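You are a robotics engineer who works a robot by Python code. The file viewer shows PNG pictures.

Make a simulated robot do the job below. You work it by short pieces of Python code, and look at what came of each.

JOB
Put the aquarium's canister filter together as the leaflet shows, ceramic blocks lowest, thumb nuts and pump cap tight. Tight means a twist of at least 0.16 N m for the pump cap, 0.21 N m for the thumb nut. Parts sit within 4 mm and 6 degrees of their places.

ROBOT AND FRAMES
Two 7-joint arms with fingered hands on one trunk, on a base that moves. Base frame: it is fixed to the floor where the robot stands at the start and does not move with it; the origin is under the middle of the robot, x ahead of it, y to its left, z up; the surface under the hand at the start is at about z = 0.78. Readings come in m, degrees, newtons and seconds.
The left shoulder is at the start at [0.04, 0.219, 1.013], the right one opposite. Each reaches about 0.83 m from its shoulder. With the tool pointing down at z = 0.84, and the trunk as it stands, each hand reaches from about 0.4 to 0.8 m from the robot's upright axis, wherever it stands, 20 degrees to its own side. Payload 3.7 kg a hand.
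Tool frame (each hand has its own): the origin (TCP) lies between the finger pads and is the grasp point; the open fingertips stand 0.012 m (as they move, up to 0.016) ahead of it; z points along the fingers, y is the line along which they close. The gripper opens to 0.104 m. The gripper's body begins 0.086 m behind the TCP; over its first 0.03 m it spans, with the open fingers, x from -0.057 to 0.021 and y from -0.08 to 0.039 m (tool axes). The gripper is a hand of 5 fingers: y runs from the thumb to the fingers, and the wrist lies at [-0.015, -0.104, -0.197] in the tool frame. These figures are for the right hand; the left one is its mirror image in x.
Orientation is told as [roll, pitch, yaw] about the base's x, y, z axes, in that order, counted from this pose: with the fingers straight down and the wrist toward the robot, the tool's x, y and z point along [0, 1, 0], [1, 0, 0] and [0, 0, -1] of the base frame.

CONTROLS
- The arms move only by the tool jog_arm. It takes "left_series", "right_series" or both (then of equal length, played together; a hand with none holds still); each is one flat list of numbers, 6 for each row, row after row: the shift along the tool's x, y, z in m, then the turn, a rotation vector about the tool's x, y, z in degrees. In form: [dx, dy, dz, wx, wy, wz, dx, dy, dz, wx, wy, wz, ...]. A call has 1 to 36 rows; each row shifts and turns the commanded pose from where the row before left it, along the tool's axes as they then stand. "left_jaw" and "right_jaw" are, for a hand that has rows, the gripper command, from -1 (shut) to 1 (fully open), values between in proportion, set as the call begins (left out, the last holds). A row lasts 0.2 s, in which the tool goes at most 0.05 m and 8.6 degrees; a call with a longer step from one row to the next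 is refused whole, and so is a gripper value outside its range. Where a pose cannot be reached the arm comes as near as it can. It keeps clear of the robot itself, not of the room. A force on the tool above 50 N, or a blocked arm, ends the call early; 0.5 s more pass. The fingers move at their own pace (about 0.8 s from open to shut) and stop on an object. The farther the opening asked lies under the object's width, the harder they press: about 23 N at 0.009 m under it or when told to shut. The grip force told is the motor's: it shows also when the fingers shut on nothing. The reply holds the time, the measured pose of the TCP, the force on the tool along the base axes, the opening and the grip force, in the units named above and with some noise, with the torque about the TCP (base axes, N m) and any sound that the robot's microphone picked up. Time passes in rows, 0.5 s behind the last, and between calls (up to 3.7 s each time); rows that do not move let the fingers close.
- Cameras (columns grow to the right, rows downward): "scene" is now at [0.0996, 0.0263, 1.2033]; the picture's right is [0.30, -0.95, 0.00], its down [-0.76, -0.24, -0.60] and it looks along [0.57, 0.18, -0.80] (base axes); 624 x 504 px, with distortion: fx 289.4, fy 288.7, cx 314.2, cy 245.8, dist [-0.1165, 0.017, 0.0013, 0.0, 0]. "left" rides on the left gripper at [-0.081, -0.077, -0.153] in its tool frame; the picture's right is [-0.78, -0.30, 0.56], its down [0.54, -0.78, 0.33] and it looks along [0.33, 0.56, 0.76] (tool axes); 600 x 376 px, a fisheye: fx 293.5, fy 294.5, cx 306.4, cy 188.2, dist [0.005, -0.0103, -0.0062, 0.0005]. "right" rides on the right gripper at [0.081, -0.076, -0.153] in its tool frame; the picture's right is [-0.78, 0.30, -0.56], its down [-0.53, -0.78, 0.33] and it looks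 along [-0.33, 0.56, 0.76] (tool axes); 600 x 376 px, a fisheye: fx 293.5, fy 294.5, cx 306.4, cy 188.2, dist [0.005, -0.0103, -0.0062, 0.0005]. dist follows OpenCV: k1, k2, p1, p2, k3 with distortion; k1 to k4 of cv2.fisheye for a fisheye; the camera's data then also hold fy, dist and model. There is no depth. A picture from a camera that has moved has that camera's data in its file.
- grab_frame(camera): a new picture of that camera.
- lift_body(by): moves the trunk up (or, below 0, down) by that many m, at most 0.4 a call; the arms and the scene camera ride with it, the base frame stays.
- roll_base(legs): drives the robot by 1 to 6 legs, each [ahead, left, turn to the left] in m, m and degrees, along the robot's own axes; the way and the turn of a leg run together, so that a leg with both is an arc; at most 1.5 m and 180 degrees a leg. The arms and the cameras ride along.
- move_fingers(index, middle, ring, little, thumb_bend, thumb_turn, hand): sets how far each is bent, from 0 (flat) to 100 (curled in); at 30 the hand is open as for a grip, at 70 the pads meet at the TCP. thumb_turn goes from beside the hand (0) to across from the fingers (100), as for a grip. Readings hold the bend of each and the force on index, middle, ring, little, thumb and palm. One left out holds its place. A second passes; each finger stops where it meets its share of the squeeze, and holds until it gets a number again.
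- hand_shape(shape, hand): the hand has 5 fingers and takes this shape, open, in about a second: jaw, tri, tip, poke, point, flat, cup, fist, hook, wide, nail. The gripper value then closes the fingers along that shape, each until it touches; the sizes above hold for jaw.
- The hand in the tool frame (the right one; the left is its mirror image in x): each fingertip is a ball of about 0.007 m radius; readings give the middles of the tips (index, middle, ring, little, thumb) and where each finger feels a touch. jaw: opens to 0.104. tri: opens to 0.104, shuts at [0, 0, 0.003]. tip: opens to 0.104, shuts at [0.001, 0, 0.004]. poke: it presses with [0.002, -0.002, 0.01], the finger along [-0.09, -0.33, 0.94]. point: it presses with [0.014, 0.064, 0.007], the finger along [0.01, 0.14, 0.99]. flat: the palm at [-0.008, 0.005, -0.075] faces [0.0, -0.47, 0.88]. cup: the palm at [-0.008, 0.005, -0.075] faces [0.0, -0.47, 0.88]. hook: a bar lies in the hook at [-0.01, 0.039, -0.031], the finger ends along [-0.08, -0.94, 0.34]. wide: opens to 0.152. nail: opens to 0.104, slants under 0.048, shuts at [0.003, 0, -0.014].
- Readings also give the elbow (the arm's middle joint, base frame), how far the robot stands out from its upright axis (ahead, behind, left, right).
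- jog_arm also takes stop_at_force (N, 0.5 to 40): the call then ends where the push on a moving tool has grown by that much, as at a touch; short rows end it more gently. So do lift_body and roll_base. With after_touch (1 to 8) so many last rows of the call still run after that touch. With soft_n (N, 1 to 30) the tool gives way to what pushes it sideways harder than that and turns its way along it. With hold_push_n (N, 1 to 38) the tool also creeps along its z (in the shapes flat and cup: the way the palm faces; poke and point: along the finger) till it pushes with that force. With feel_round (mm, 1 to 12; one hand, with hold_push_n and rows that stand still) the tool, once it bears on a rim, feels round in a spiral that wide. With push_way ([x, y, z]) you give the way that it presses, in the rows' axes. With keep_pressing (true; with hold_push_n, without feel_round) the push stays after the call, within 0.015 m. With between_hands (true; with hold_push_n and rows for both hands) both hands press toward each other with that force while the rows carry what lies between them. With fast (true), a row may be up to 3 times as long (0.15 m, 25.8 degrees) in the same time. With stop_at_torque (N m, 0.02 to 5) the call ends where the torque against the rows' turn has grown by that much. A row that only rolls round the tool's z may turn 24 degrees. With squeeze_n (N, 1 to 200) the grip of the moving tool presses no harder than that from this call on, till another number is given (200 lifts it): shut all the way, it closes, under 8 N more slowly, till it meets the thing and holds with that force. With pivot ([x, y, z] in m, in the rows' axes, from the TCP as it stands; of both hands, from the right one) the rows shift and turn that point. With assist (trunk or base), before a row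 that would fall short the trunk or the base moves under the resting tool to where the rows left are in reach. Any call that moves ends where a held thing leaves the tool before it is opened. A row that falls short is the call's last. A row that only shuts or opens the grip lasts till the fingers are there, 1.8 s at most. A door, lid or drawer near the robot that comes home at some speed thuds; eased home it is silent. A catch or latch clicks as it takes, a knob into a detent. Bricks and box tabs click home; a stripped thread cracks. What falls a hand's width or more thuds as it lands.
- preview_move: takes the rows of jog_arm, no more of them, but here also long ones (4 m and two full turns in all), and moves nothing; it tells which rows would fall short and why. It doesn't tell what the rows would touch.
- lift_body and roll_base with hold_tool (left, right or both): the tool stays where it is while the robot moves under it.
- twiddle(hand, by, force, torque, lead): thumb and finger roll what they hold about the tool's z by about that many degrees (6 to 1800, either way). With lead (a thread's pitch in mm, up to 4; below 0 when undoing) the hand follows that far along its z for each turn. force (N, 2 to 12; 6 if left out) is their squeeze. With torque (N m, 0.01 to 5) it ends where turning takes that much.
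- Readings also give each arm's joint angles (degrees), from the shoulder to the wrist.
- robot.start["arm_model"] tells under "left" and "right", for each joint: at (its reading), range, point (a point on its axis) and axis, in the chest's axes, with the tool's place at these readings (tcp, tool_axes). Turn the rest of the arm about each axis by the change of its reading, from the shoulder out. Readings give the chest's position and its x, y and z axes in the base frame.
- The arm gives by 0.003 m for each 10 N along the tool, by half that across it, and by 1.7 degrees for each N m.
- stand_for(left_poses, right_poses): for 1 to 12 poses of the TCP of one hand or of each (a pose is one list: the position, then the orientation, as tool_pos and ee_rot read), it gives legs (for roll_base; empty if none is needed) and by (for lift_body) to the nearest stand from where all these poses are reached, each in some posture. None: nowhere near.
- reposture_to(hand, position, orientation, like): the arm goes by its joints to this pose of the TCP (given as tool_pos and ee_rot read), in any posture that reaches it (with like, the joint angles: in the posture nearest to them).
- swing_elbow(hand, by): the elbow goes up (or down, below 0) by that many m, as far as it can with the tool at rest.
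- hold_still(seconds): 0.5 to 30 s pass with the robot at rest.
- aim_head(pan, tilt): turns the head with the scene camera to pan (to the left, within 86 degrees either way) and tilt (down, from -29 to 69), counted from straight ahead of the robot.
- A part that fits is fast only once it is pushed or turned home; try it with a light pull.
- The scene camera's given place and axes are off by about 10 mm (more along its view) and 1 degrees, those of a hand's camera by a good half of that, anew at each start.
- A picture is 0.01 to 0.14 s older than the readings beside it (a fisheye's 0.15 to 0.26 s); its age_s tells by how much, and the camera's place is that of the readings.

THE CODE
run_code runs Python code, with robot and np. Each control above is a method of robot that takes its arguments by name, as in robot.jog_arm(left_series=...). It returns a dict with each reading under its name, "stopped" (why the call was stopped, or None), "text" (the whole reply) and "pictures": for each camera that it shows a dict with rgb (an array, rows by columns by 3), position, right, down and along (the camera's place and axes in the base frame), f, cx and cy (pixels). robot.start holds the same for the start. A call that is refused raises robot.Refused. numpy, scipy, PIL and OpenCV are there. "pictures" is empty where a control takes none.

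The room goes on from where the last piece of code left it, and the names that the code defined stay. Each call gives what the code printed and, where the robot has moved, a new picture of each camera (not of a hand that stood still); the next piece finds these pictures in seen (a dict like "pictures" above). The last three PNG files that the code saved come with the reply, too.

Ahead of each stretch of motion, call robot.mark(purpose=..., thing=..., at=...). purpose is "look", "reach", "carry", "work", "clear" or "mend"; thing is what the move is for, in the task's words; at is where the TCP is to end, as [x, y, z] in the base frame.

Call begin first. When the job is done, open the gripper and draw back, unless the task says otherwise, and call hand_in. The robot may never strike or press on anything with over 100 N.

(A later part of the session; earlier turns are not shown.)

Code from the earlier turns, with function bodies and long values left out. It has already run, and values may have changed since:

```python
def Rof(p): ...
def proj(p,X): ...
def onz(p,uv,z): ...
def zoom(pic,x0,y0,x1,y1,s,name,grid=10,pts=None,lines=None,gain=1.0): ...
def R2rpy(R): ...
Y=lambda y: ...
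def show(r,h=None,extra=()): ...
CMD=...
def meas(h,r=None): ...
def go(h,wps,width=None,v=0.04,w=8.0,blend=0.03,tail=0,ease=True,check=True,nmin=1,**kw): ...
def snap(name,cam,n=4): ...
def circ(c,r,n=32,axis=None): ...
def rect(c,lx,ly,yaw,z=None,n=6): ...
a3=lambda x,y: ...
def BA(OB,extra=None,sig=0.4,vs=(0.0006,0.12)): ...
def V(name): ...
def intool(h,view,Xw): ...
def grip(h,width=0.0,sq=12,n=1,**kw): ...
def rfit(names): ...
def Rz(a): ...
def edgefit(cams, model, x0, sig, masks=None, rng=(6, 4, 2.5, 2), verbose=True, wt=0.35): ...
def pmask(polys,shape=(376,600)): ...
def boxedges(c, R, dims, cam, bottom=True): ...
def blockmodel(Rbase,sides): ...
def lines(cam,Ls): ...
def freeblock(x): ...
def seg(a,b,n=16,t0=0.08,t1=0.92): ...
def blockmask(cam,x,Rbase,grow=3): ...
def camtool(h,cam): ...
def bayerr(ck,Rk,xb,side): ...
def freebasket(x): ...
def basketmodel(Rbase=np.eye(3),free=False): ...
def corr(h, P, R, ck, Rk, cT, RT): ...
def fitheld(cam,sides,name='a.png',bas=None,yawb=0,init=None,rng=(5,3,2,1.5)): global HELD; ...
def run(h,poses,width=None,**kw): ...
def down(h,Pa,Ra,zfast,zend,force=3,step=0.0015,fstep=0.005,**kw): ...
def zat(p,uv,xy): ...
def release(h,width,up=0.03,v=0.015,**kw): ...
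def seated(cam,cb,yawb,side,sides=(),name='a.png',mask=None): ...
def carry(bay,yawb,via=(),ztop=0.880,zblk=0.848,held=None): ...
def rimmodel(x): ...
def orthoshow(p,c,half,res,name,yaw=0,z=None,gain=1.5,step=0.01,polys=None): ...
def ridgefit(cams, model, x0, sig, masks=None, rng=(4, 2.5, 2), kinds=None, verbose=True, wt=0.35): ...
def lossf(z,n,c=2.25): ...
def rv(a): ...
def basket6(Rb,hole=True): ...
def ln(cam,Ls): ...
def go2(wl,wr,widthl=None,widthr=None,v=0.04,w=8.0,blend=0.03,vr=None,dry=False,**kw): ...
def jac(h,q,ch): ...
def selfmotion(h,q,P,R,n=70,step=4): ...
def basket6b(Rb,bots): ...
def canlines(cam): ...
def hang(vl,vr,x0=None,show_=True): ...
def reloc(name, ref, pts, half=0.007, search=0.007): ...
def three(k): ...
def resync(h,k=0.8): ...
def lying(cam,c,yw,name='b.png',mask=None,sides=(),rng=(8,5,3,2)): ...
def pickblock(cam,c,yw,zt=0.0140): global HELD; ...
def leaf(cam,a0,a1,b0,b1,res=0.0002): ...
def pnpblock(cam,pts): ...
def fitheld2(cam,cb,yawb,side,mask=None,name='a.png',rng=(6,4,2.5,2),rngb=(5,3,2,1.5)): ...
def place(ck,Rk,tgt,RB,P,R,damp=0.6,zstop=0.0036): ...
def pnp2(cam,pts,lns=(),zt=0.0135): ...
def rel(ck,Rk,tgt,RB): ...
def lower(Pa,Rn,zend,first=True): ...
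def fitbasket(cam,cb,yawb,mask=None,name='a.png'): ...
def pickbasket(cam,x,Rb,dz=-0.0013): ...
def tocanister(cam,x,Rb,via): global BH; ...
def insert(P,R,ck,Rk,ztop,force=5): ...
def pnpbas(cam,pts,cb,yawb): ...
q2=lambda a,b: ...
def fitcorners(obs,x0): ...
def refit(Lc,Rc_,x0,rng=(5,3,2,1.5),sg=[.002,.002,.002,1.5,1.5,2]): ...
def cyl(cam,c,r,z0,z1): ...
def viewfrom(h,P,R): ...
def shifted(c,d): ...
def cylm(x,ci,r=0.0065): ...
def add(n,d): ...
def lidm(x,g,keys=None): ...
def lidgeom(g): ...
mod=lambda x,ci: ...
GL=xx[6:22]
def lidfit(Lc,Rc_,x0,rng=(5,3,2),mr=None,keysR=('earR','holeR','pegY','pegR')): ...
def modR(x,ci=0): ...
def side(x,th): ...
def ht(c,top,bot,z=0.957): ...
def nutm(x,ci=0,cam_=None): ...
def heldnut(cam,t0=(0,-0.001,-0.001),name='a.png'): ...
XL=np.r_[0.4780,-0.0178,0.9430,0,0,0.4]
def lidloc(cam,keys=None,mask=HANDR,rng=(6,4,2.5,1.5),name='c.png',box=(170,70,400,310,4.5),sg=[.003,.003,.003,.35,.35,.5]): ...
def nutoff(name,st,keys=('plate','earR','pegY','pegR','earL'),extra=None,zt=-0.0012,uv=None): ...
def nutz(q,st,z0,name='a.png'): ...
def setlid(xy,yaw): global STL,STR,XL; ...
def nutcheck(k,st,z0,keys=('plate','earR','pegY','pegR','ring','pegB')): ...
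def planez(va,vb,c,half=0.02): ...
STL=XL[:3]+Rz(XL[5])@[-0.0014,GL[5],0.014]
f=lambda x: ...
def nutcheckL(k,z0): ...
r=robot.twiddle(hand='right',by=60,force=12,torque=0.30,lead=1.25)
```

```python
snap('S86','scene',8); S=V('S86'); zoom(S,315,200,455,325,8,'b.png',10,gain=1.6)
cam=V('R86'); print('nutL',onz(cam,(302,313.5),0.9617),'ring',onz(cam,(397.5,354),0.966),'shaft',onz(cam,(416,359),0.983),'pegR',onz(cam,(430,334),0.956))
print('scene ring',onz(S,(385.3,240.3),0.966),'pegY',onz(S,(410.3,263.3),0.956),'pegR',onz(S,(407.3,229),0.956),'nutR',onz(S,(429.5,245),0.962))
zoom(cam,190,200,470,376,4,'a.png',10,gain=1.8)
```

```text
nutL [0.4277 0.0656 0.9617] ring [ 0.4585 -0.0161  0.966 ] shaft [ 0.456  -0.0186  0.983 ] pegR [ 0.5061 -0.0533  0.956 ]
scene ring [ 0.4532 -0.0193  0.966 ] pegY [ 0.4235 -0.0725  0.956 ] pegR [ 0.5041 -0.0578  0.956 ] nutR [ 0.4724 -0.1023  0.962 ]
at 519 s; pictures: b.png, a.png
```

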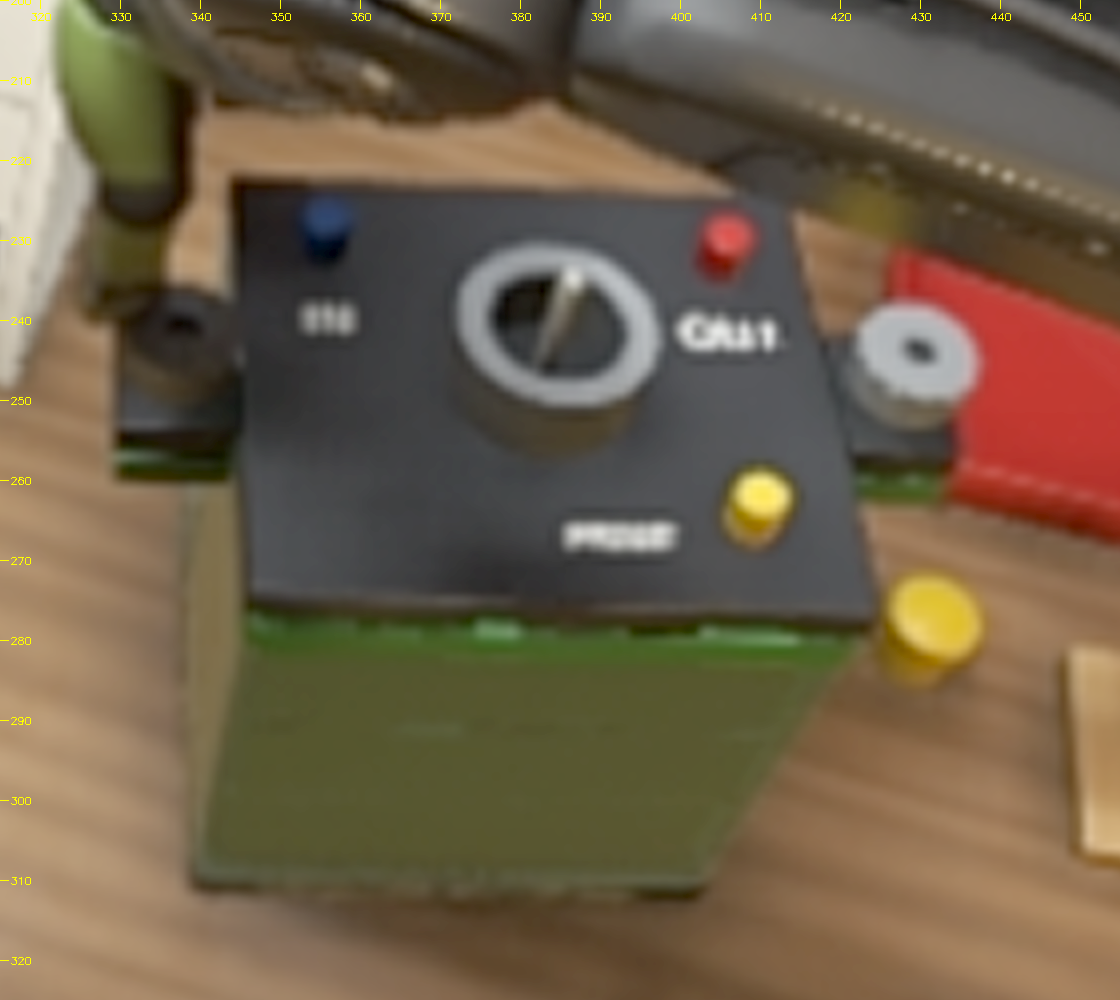

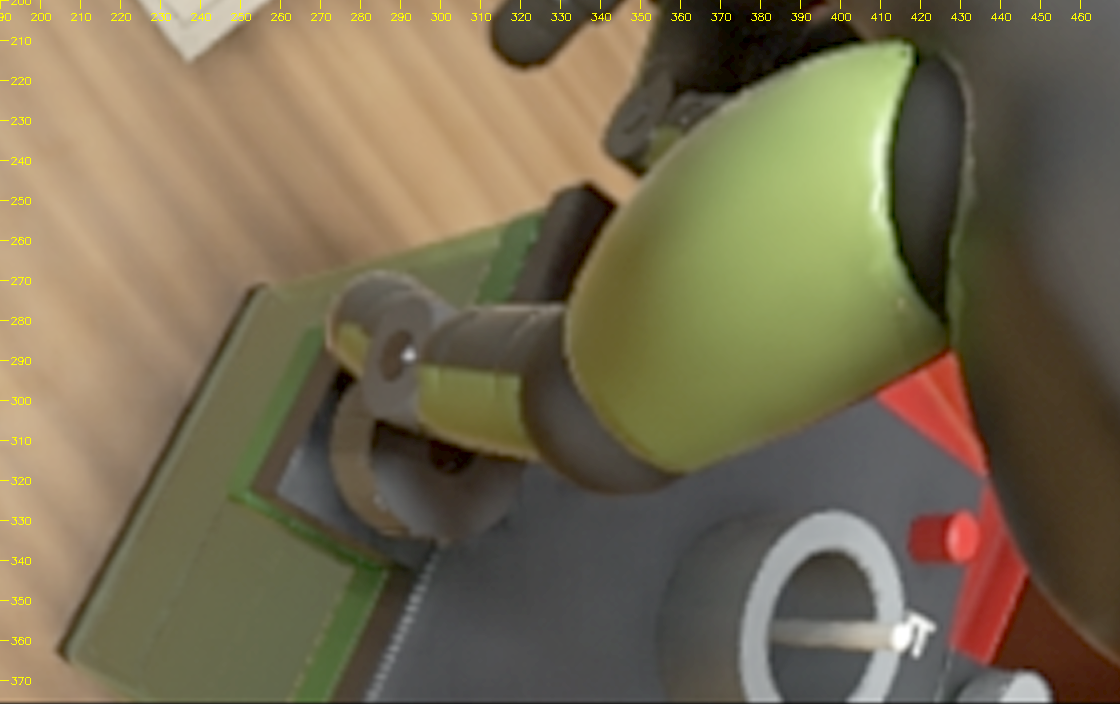

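```python
robot.mark(purpose='mend',thing='thumb nut',at=[0.43,0.066,0.99])
CMD['right']=meas('right'); Pc,Rc=CMD['right']
poses=[(Pc+np.array(d),Rc) for d in([0,0.002,0],[0,0.005,0],[0,0.008,0],[0,0.011,0.002],[0,0.013,0.008],[-0.002,0.012,0.020],[-0.008,0.006,0.035],[-0.018,-0.006,0.046],[-0.027,-0.017,0.05])]
r=run('right',poses)
r=robot.hand_shape(shape='tri',hand='right'); show(r,'right')
snap('S87','scene',8); snap('R87','right',6); snap('L87','left',8); S=V('S87'); cam=V('R87')
zoom(S,315,200,455,325,8,'b.png',10,gain=1.6); zoom(cam,190,170,470,376,4,'a.png',10,gain=1.8); zoom(V('L87'),140,0,340,170,5.5,'c.png',10,gain=1.8)
```

```text
t=521.3 | stopped=None | tool_pos=[0.4383, 0.0711, 1.0118] | ee_rot=[0.6, -0.7, 22.9] | force=[-0.8, -0.2, 0.2] | wrist_torque=[0.01, 0.02, -0.02] | gripper_width=0.0438 | grasp_force=0.1 | finger forces=[0.0, 0.0, 0.0, 0.0, 0.0, 0.0] | joint angles=[80.3, 13.6, -77.5, 110.4, 48.9, -89.1, 68.6] | elbow=[0.3488, -0.276, 1.1467]
   NEW {"right joints allow a turn about the tool's z of": [130.0, -200.0]}
   meas-end mm [ 2.9 -1.4 -1.1] deg [-0.16  0.37 -0.2 ] rows 9
t=522.2 | stopped=None | tool_pos=[0.4386, 0.0714, 1.0115] | ee_rot=[0.5, -0.6, 22.9] | force=[0.2, -0.4, -0.3] | wrist_torque=[-0.01, 0.0, 0.01] | gripper_width=0.095 | grasp_force=0.1 | finger forces=[0.0, 0.1, 0.0, 0.0, 0.0, 0.0] | joint angles=[80.3, 13.5, -77.5, 110.2, 49.0, -89.1, 68.5] | elbow=[0.3499, -0.2729, 1.1458]
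at 525 s; pictures: scene, right, b.png, a.png, c.png
```

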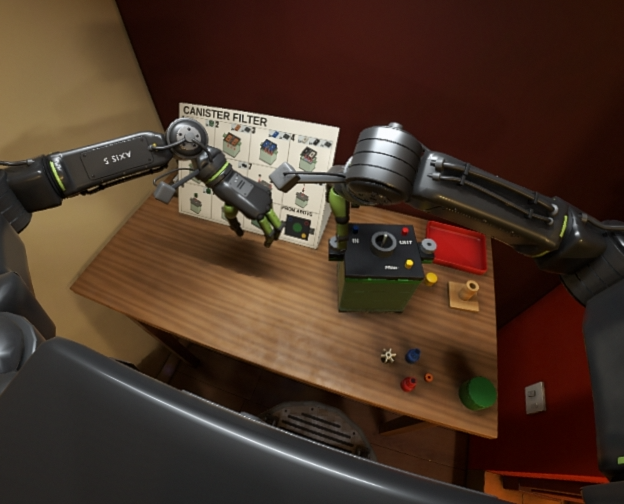

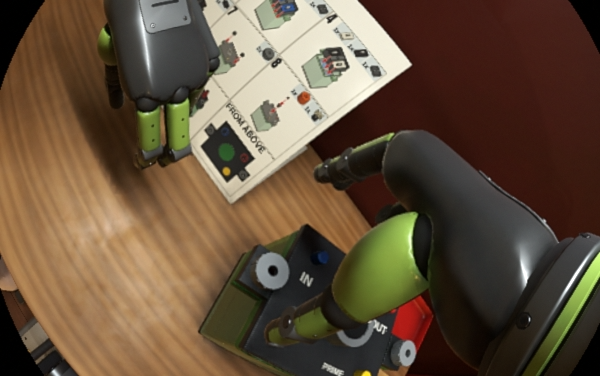

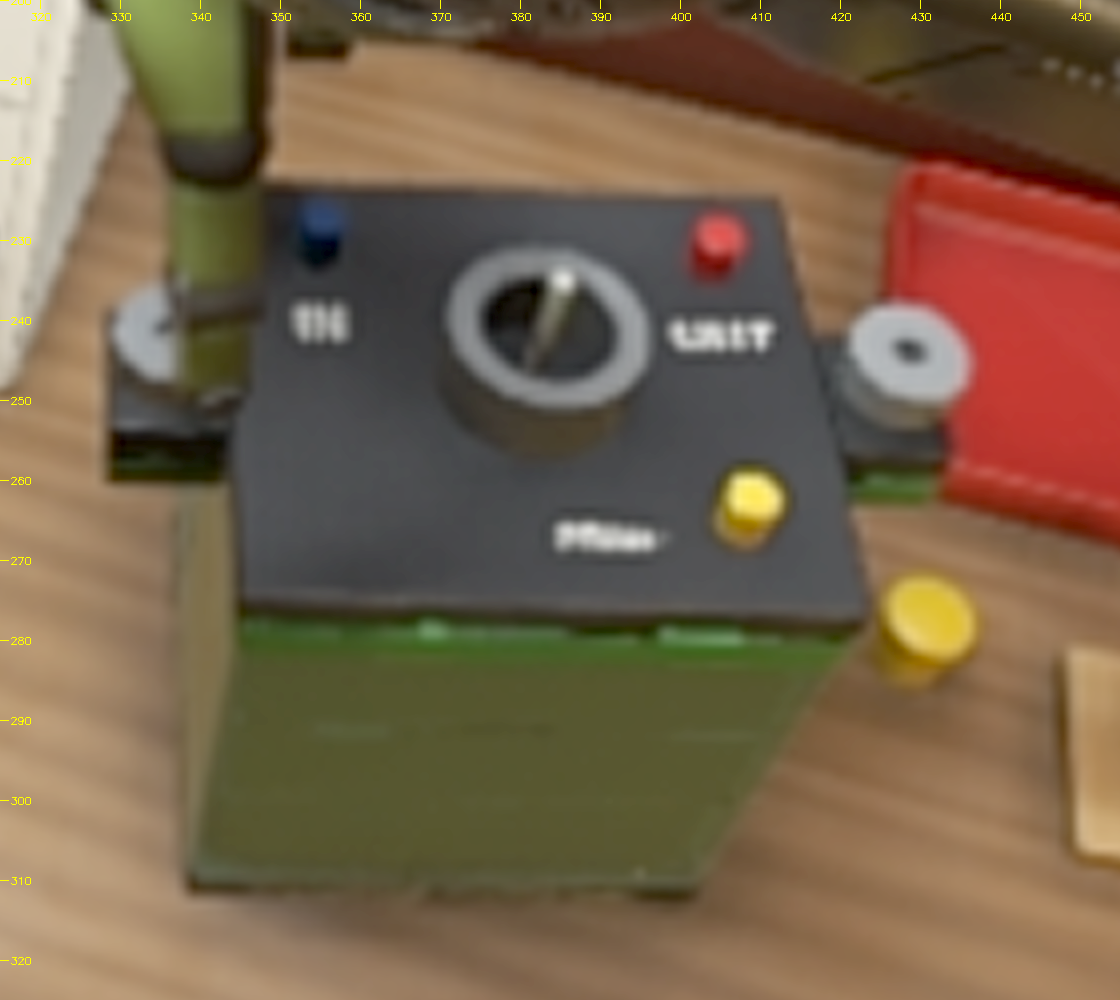

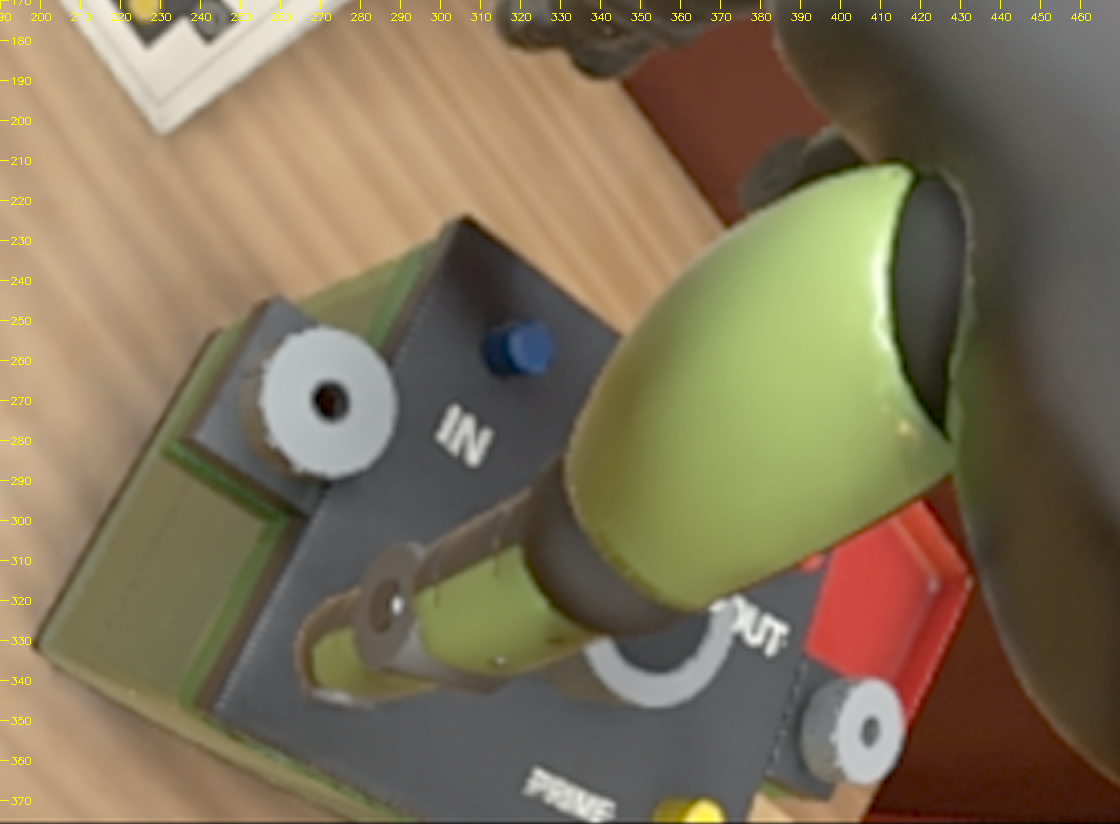

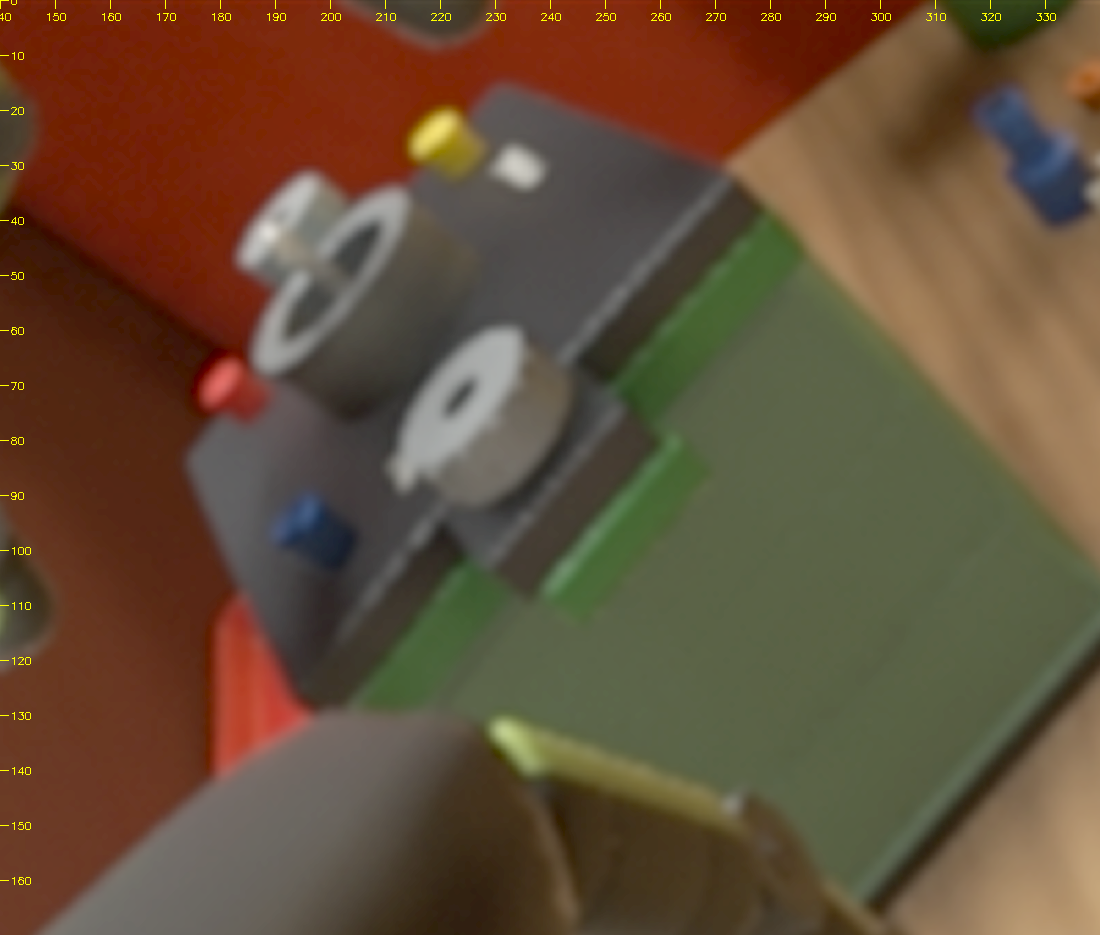

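```python
setlid([0.4525,-0.0190],15.0)
HRo=pmask([[(262,322),(285,304),(325,288),(335,255),(370,215),(372,195),(310,190),(310,150),(392,128),(440,128),(600,200),(600,376),(450,376),(430,290),(368,325),(335,335),(315,346),(265,348)]])
xS=ridgefit(S,lambda x,ci:lidm(x,GL,['plate','earR','pegY','pegR','pegB','ring']),XL,[.004,.004,.0005,.2,.2,2],pmask([[(330,200),(352,200),(348,254),(330,254)],[(420,236),(440,236),(440,254),(420,254)]],(504,624)),rng=(3,2,1.5))
xR=ridgefit(cam,lambda x,ci:lidm(x,GL,['plate','earL','pegB','ring']),xS,[.004,.004,.001,.3,.3,2],HRo|pmask([[(250,250),(292,250),(292,292),(250,292)]]),rng=(5,3,2,1.5))
zoom(cam,190,170,470,376,4,'b.png',10,gain=1.8,lines=ln(cam,lidm(xR,GL)))
setlid((xS[:2]+xR[:2])/2,(xS[5]+xR[5])/2); print(XL,STL)
P,R=camtool('right',cam); n=onz(cam,(272.3,270.2),0.9617+xR[2]-0.943); print(n,P)
RT=Y(45); PT=np.r_[(n[:2]+STL[:2])/2,0.9617]-RT@[0,0.0005,-0.0015]; Pc,Rc=CMD['right']
r=go('right',[(PT+[0,0,0.032],RT),(PT+[0,0,0.016],RT)],width=0.037,v=0.008,w=4.5,blend=0.008,tail=1)
snap('R88','right',6); cam=V('R88'); P,R=camtool('right',cam); HR=pmask([[(283,268),(310,266),(340,270),(340,310),(283,305)]])
xn=ridgefit(cam,lambda x,ci:[(circ(x[:3],0.0141,32),0),(circ(x[:3],0.004,16),0)],np.r_[STL[:2],0.9617],[.003,.003,.002],HR,rng=(7,4,2,1.5)); tn=R.T@(xn-P); print(tn)
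zoom(cam,240,180,380,320,7,'a.png',10,gain=1.6,lines=[proj(cam,circ(xn,r_)) for r_ in(0.0141,0.004)])
```

```text
fit [ 0.4519 -0.0179  0.9435 -0.0821  0.1552 15.8087] n 168 med 0.18 sd [0.0004 0.0001 0.0004 0.1481 0.1337 0.1582]
fit [ 0.4526 -0.0176  0.9432  0.1744  0.5072 16.0638] n 77 med 0.17 sd [0.0002 0.0002 0.0003 0.1289 0.1802 0.1076]
[ 0.4523 -0.0177  0.943   0.      0.     15.9363] [0.4269 0.0662 0.957 ]
[0.427  0.0662 0.9619] [0.4371 0.072  1.0108]
t=528.7 | stopped=None | tool_pos=[0.4304, 0.063, 0.9748] | ee_rot=[0.2, 0.4, 44.7] | force=[0.5, -1.0, -1.0] | wrist_torque=[-0.01, 0.01, 0.0] | gripper_width=0.0361 | grasp_force=0.0 | finger forces=[0.0, 0.0, 0.0, 0.1, 0.0, 0.0] | joint angles=[75.8, 20.1, -78.4, 110.5, 54.4, -73.8, 44.7] | elbow=[0.3358, -0.309, 1.1231]
   NEW {"right joints allow a turn about the tool's z of": [140.0, -190.0]}
   meas-cmd mm [ 3.8 -2.9 -1.4] deg [-0.14  0.42 -0.3 ] rows 10
fit [0.4276 0.066  0.9617] n 46 med 0.19 sd [0.0005 0.0001 0.0007]
[ 0.0025 -0.0005  0.0132]
at 529 s; pictures: scene, right, b.png, a.png
```

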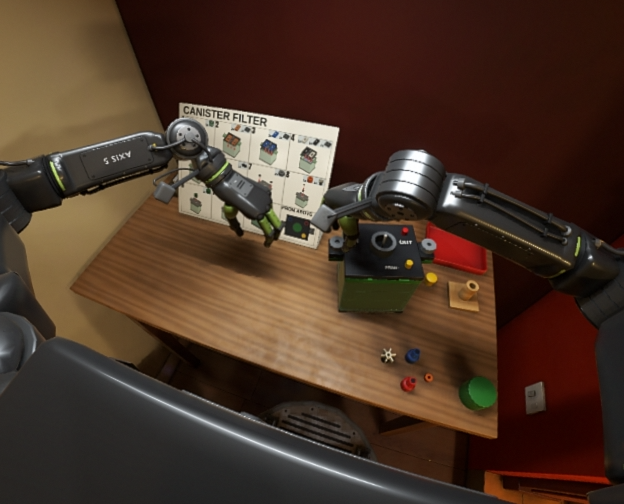

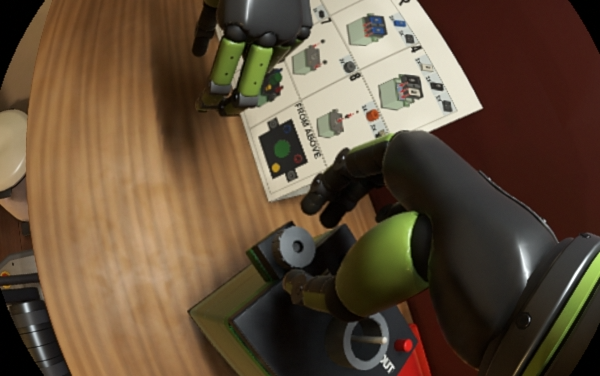

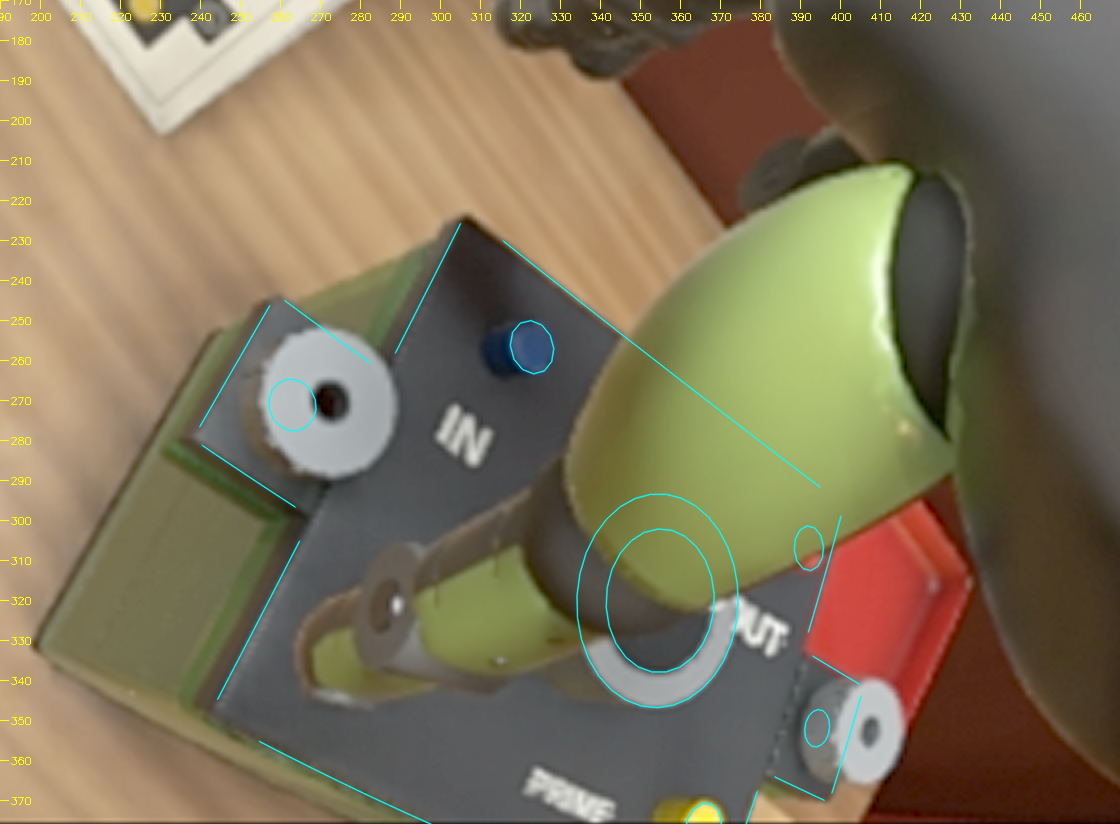

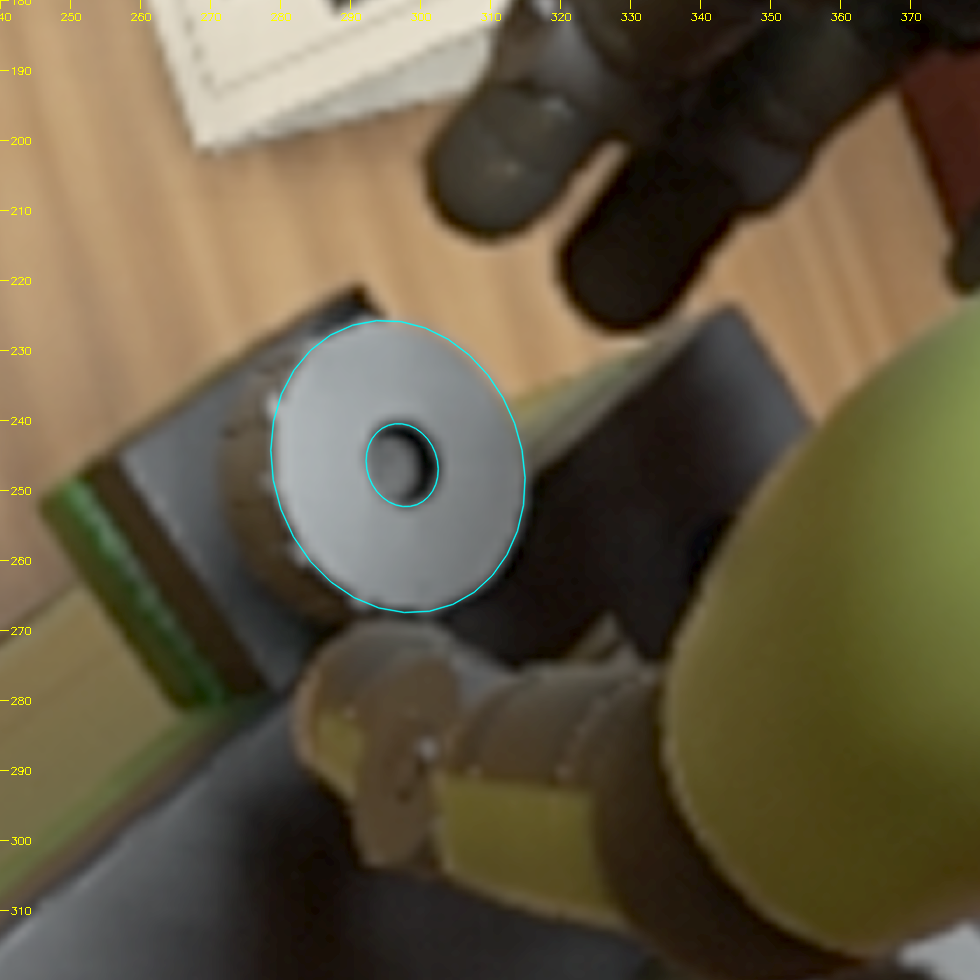

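```python
cR=snap('R200','right'); cL=snap('L200','left'); cS=snap('S200','scene',6)
P,R=camtool('right',cR); print(P,R2rpy(R))
t=heldnut(cR,t0=tn,name=None)
zoom(cR,150,60,470,376,3,'a.png',20,gain=1.4)
zoom(cL,100,0,400,188,3,'b.png',20,gain=1.4)
zoom(cS,150,120,600,480,2.2,'c.png',20,gain=1.2)
```

```text
[0.4298 0.0646 0.9749] [ 0.2821  0.5159 44.7982]
fit [ 0.427   0.066   0.9626 -0.0039 -0.0147] n 45 med 0.15 sd [0.0006 0.0001 0.0009 0.0163 0.014 ]
nut in tool [ 0.0029 -0.0009  0.0124] tilt [-0.2 -0.8]
at 529 s; pictures: a.png, b.png, c.png
```

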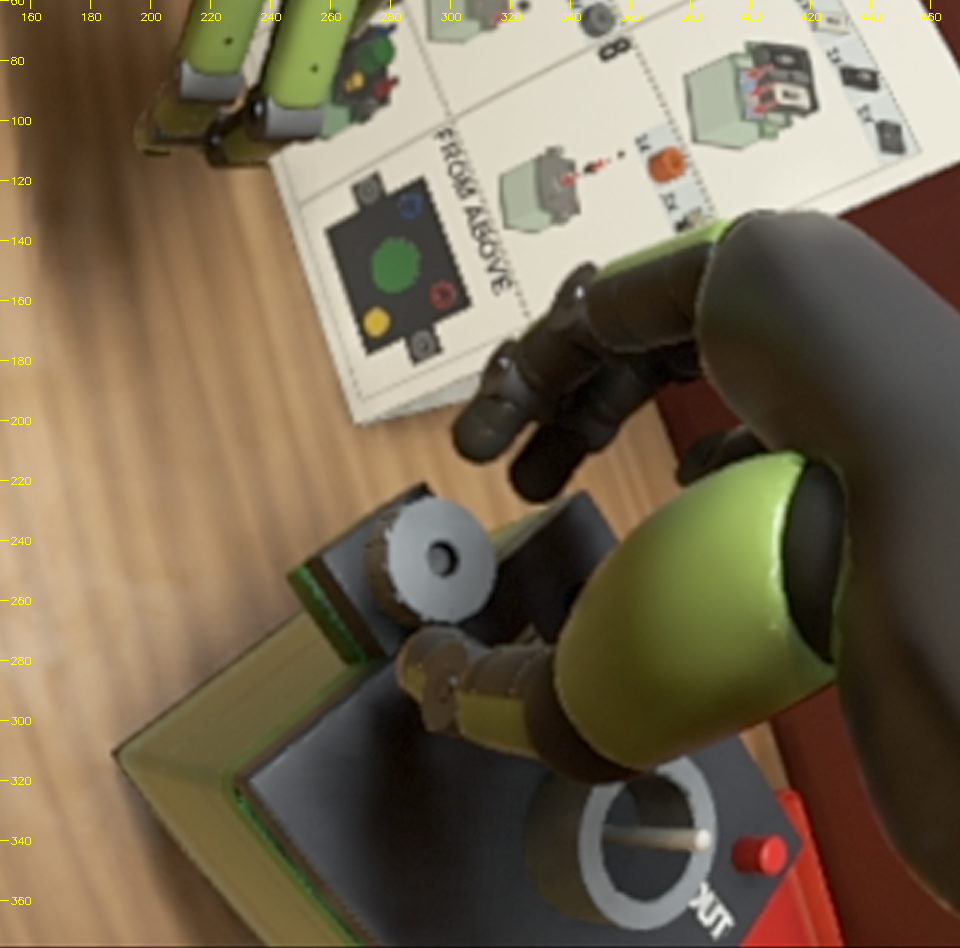

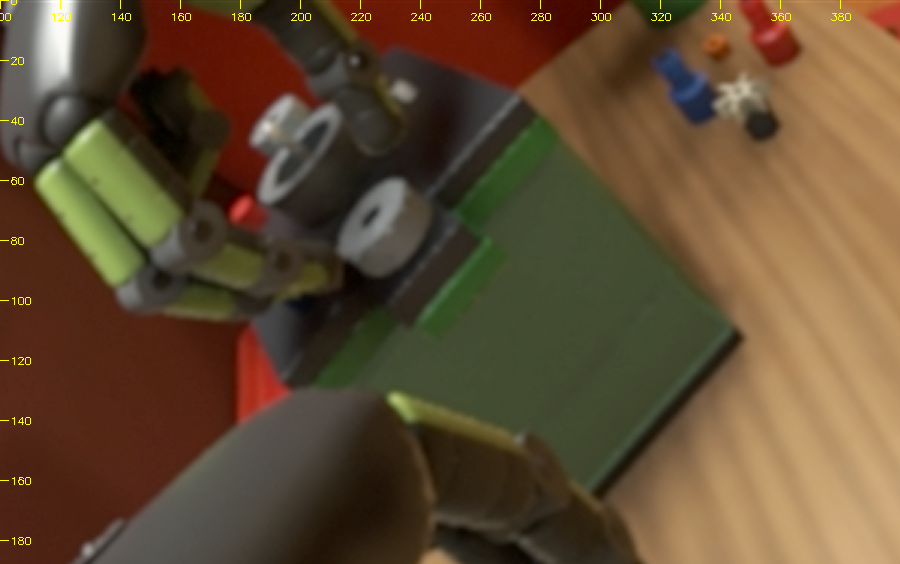

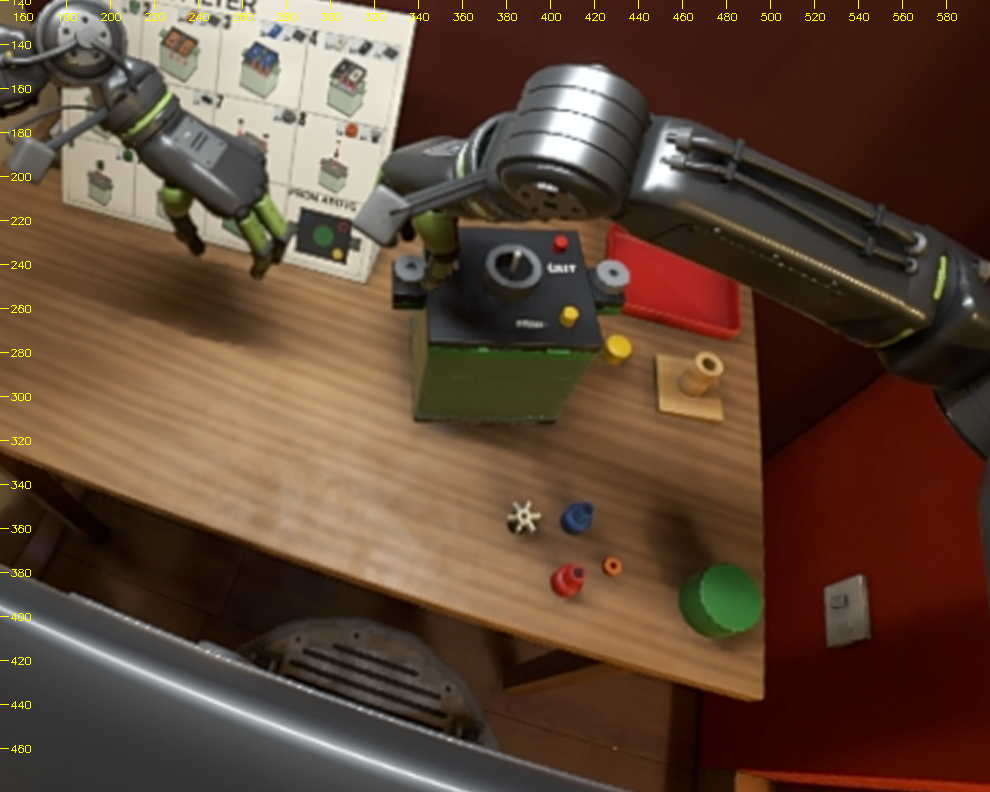

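```python
robot.mark(purpose='reach',thing='left thumb nut',at=[0.4263,0.0653,0.961])
r=go('right',[(np.array([0.4247,0.0662,0.9622]),Y(45))],v=0.005,tail=2,stop_at_force=3)
cR=snap('R201','right')
t=heldnut(cR,t0=(0,0,-0.001),name='a.png')
print(r['right_fingertips'])
```

```text
t=530.2 | stopped=None | tool_pos=[0.4275, 0.0634, 0.9611] | ee_rot=[0.2, 0.5, 44.7] | force=[-0.7, -0.5, -0.3] | wrist_torque=[0.01, -0.03, 0.0] | gripper_width=0.0361 | grasp_force=0.0 | finger forces=[0.0, 0.0, 0.0, 0.0, 0.0, 0.0] | joint angles=[75.1, 20.3, -80.2, 110.7, 52.9, -72.3, 45.7] | elbow=[0.336, -0.312, 1.1164]
   NEW {'left_mean force': [0.07, 0.16, 0.27], 'right_mean force': [-0.23, -0.06, 0.28], "right joints allow a turn about the tool's z of": [140.0, -190.0]}
   meas-cmd mm [ 2.8 -2.8 -1.1] deg [-0.21  0.5  -0.3 ] rows 7
fit [ 0.4266  0.0662  0.9635 -0.0053 -0.0287] n 50 med 0.16 sd [0.0006 0.0001 0.0008 0.013  0.0131]
nut in tool [ 0.0019  0.0001 -0.0022] tilt [-0.3 -1.6]
[[0.0086, 0.0266, 0.0039], [-0.0088, 0.0264, 0.0042], [-0.0254, -0.0069, -0.0549], [-0.0349, -0.0081, -0.0607], [-0.0002, -0.0258, 0.0031]]
at 530 s; pictures: scene, right, a.png
```

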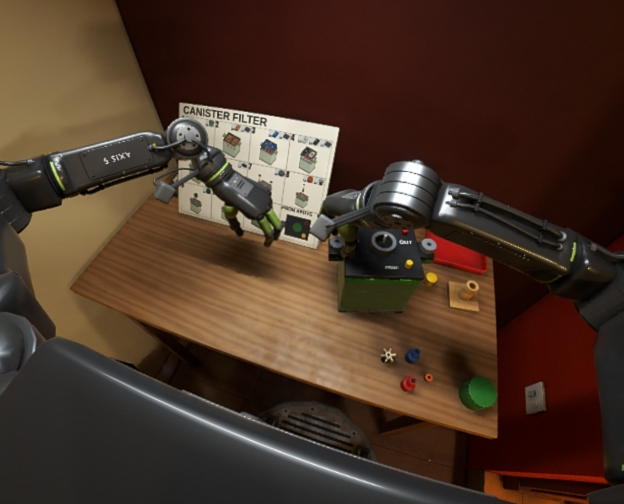

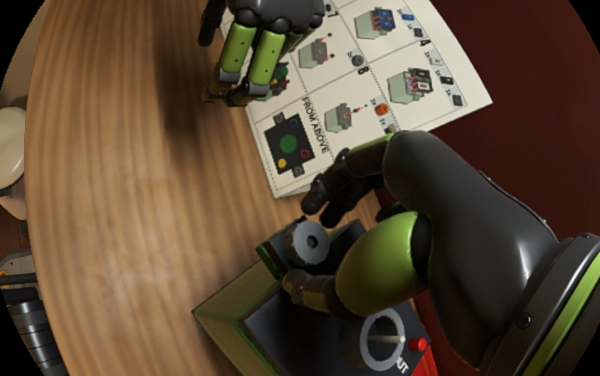

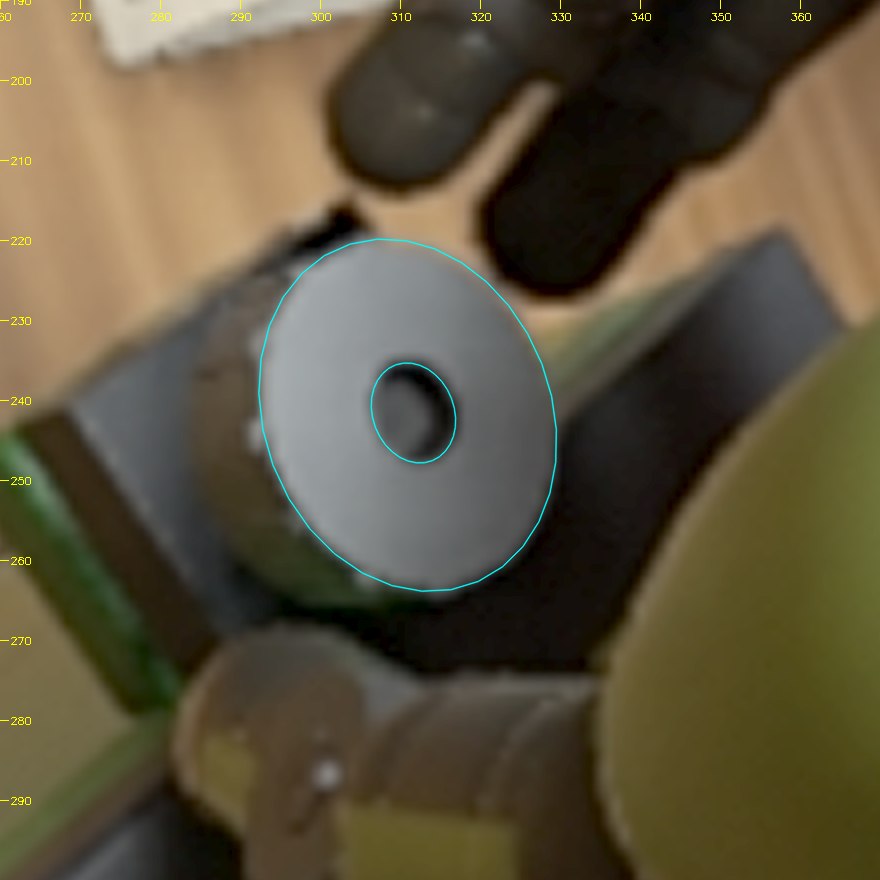

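```python
robot.mark(purpose='work',thing='left thumb nut',at=[0.4263,0.0655,0.961])
P,R=CMD['right']
r=run('right',[(P+R@np.array([0.0016,-0.0005,0]),R)]*2)
r=grip('right',0,22)
cR=snap('R202','right')
t=heldnut(cR,t0=(0,0,-0.002),name='a.png')
```

```text
t=530.7 | stopped=None | tool_pos=[0.4271, 0.0651, 0.9627] | ee_rot=[0.2, 0.4, 44.7] | force=[0.7, -0.3, 0.3] | wrist_torque=[-0.01, 0.0, 0.03] | gripper_width=0.0361 | grasp_force=0.0 | finger forces=[0.0, 0.0, 0.0, 0.0, 0.0, 0.0] | joint angles=[75.0, 20.3, -80.3, 111.1, 52.7, -72.5, 46.0] | elbow=[0.336, -0.312, 1.1164]
   NEW {"right joints allow a turn about the tool's z of": [140.0, -190.0]}
   meas-end mm [ 3.9 -1.9  0.5] deg [-0.14  0.42 -0.3 ] rows 2
t=532.2 | stopped=None | tool_pos=[0.4265, 0.0642, 0.9612] | ee_rot=[0.2, 0.4, 44.7] | force=[1.4, 1.5, 0.9] | wrist_torque=[0.02, -0.04, 0.0] | gripper_width=0.0192 | grasp_force=15.4 | finger forces=[7.1, 9.0, 0.0, 0.0, 13.4, 0.0] | joint angles=[75.0, 20.4, -80.3, 111.1, 52.6, -72.4, 46.0] | elbow=[0.3366, -0.3108, 1.1191] | fingertips=[[0.0085, 0.016, 0.0047], [-0.0073, 0.0189, 0.0039], [-0.0248, -0.007, -0.0616], [-0.0354, -0.0081, -0.0659], [0.0, -0.0158, 0.0028]]
   NEW {'left_mean force': [-0.03, -0.22, -0.17], 'right_mean force': [0.36, 1.01, 0.27], 'right_touch': [[0.0063, 0.0134, 0.0037], [-0.0068, 0.0145, 0.0041], None, None, [0.0001, -0.0113, 0.0028]], "right joints allow a turn about the tool's z of": [140.0, -190.0]}
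fit [ 0.4256  0.0651  0.9628  0.0027 -0.0188] n 50 med 0.22 sd [0.0007 0.0001 0.0009 0.0149 0.0158]
nut in tool [ 0.0002  0.0012 -0.002 ] tilt [ 0.2 -1.1]
at 532 s; pictures: scene, right, a.png
```

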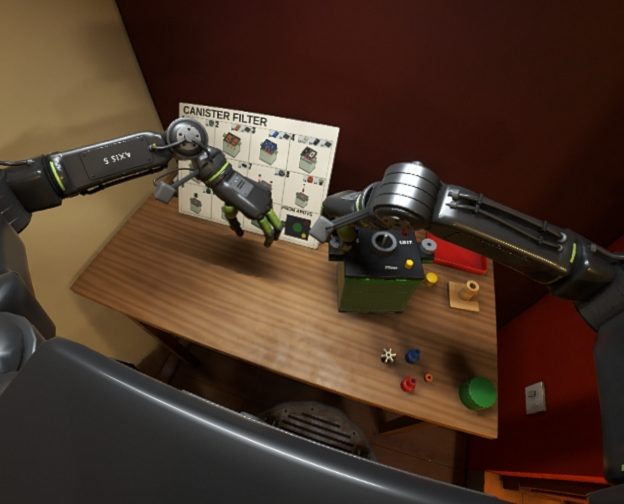

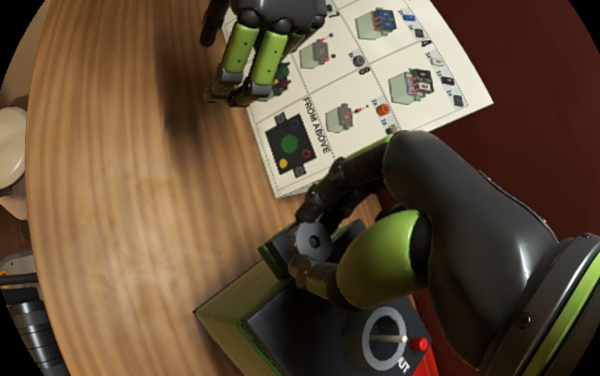

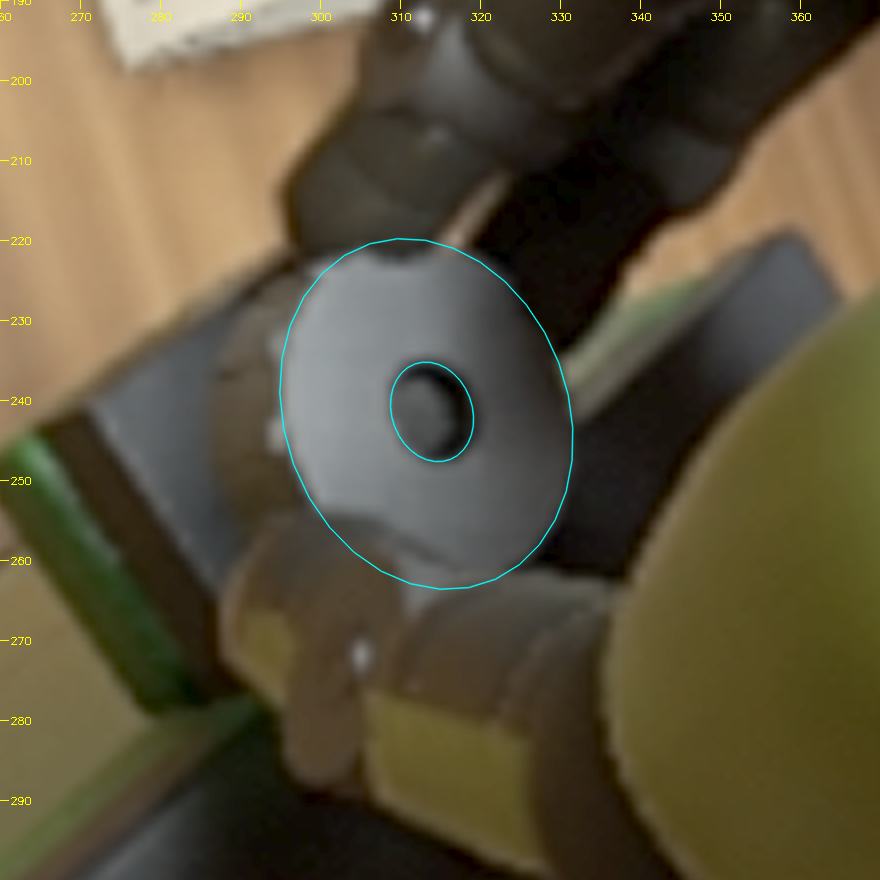

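```python
robot.mark(purpose='work',thing='left thumb nut',at=[0.4263,0.0655,0.961])
rows=[0,0,0,0,0,2.5]*16
r=robot.jog_arm(right_series=rows,pivot=[0.0002,0.0012,0.0],soft_n=2.5,hold_push_n=1.5,stop_at_torque=0.28)
show(r,'right',['right_fingertips']); print(r['text'][:600])
CMD['right']=meas('right',r)
cR=snap('R203','right')
t=heldnut(cR,t0=(0,0.001,-0.002),name='a.png')
```

```text
t=535.0 | stopped=stopped in row 8 (right hand): the torque grew by the amount asked; the commanded pose is now the measured one | tool_pos=[0.4253, 0.0654, 0.9611] | ee_rot=[-0.2, 0.2, 27.5] | force=[-1.8, 1.8, 1.2] | wrist_torque=[0.05, -0.03, 0.3] | gripper_width=0.018 | grasp_force=22.0 | finger forces=[17.5, 11.5, 0.0, 0.1, 22.8, 0.0] | joint angles=[74.0, 15.8, -80.7, 112.5, 43.8, -84.8, 65.1] | elbow=[0.3389, -0.2844, 1.1111] | fingertips=[[0.0087, 0.015, 0.0032], [-0.0093, 0.0192, 0.0042], [-0.0255, -0.0044, -0.0658], [-0.0368, -0.0061, -0.0699], [-0.0036, -0.0157, 0.0022]]
   NEW {'right_touch': [[0.0059, 0.0131, 0.003], [-0.0074, 0.015, 0.0042], None, None, [-0.0018, -0.0111, 0.0018]], "right joints allow a turn about the tool's z of": [120.0, -210.0], 'stopped in row 8 (right hand)': 'the torque grew by the amount asked; the commanded pose is now the measured one'}
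t: 535.0
left_tool_pos: [0.4187, 0.2378, 0.9225]
left_ee_rot: [-0.3, -0.1, -90.1]
left_force: [-0.6, -0.9, -0.4]
left_wrist_torque: [-0.05, -0.01, -0.01]
left_gripper_width: 0.05
left_grasp_force: 0.0
left_shape: tri
left_bend: [51.0, 51.0, 95.0, 96.0, 50.0, 100.0]
left_finger forces: [0.0, 0.0, 0.1, 0.0, 0.1, 0.0]
left_fingertips: [[-0.0085, 0.0321, 0.0037], [0.0089, 0.0318, 0.0043], [0.0249, -0.007, -0.0546], [0.0356, -0.0081, -0.0618], [0.0003, -0.0327, 0.0029]]
left_joint angles: [74.5, 64.9, -83.6, 101.6, -65.3, 63.6, 117.3]
left_elbow: [0.1872, 0.5007, 1.1546]
right_tool_pos: [0.4253, 0.
fit [ 0.4278  0.0654  0.9627 -0.0039 -0.014 ] n 48 med 0.24 sd [0.0007 0.0003 0.0009 0.0144 0.0146]
nut in tool [-0.0022  0.0021 -0.0022] tilt [-0.2 -0.8]
at 535 s; pictures: scene, right, a.png
```

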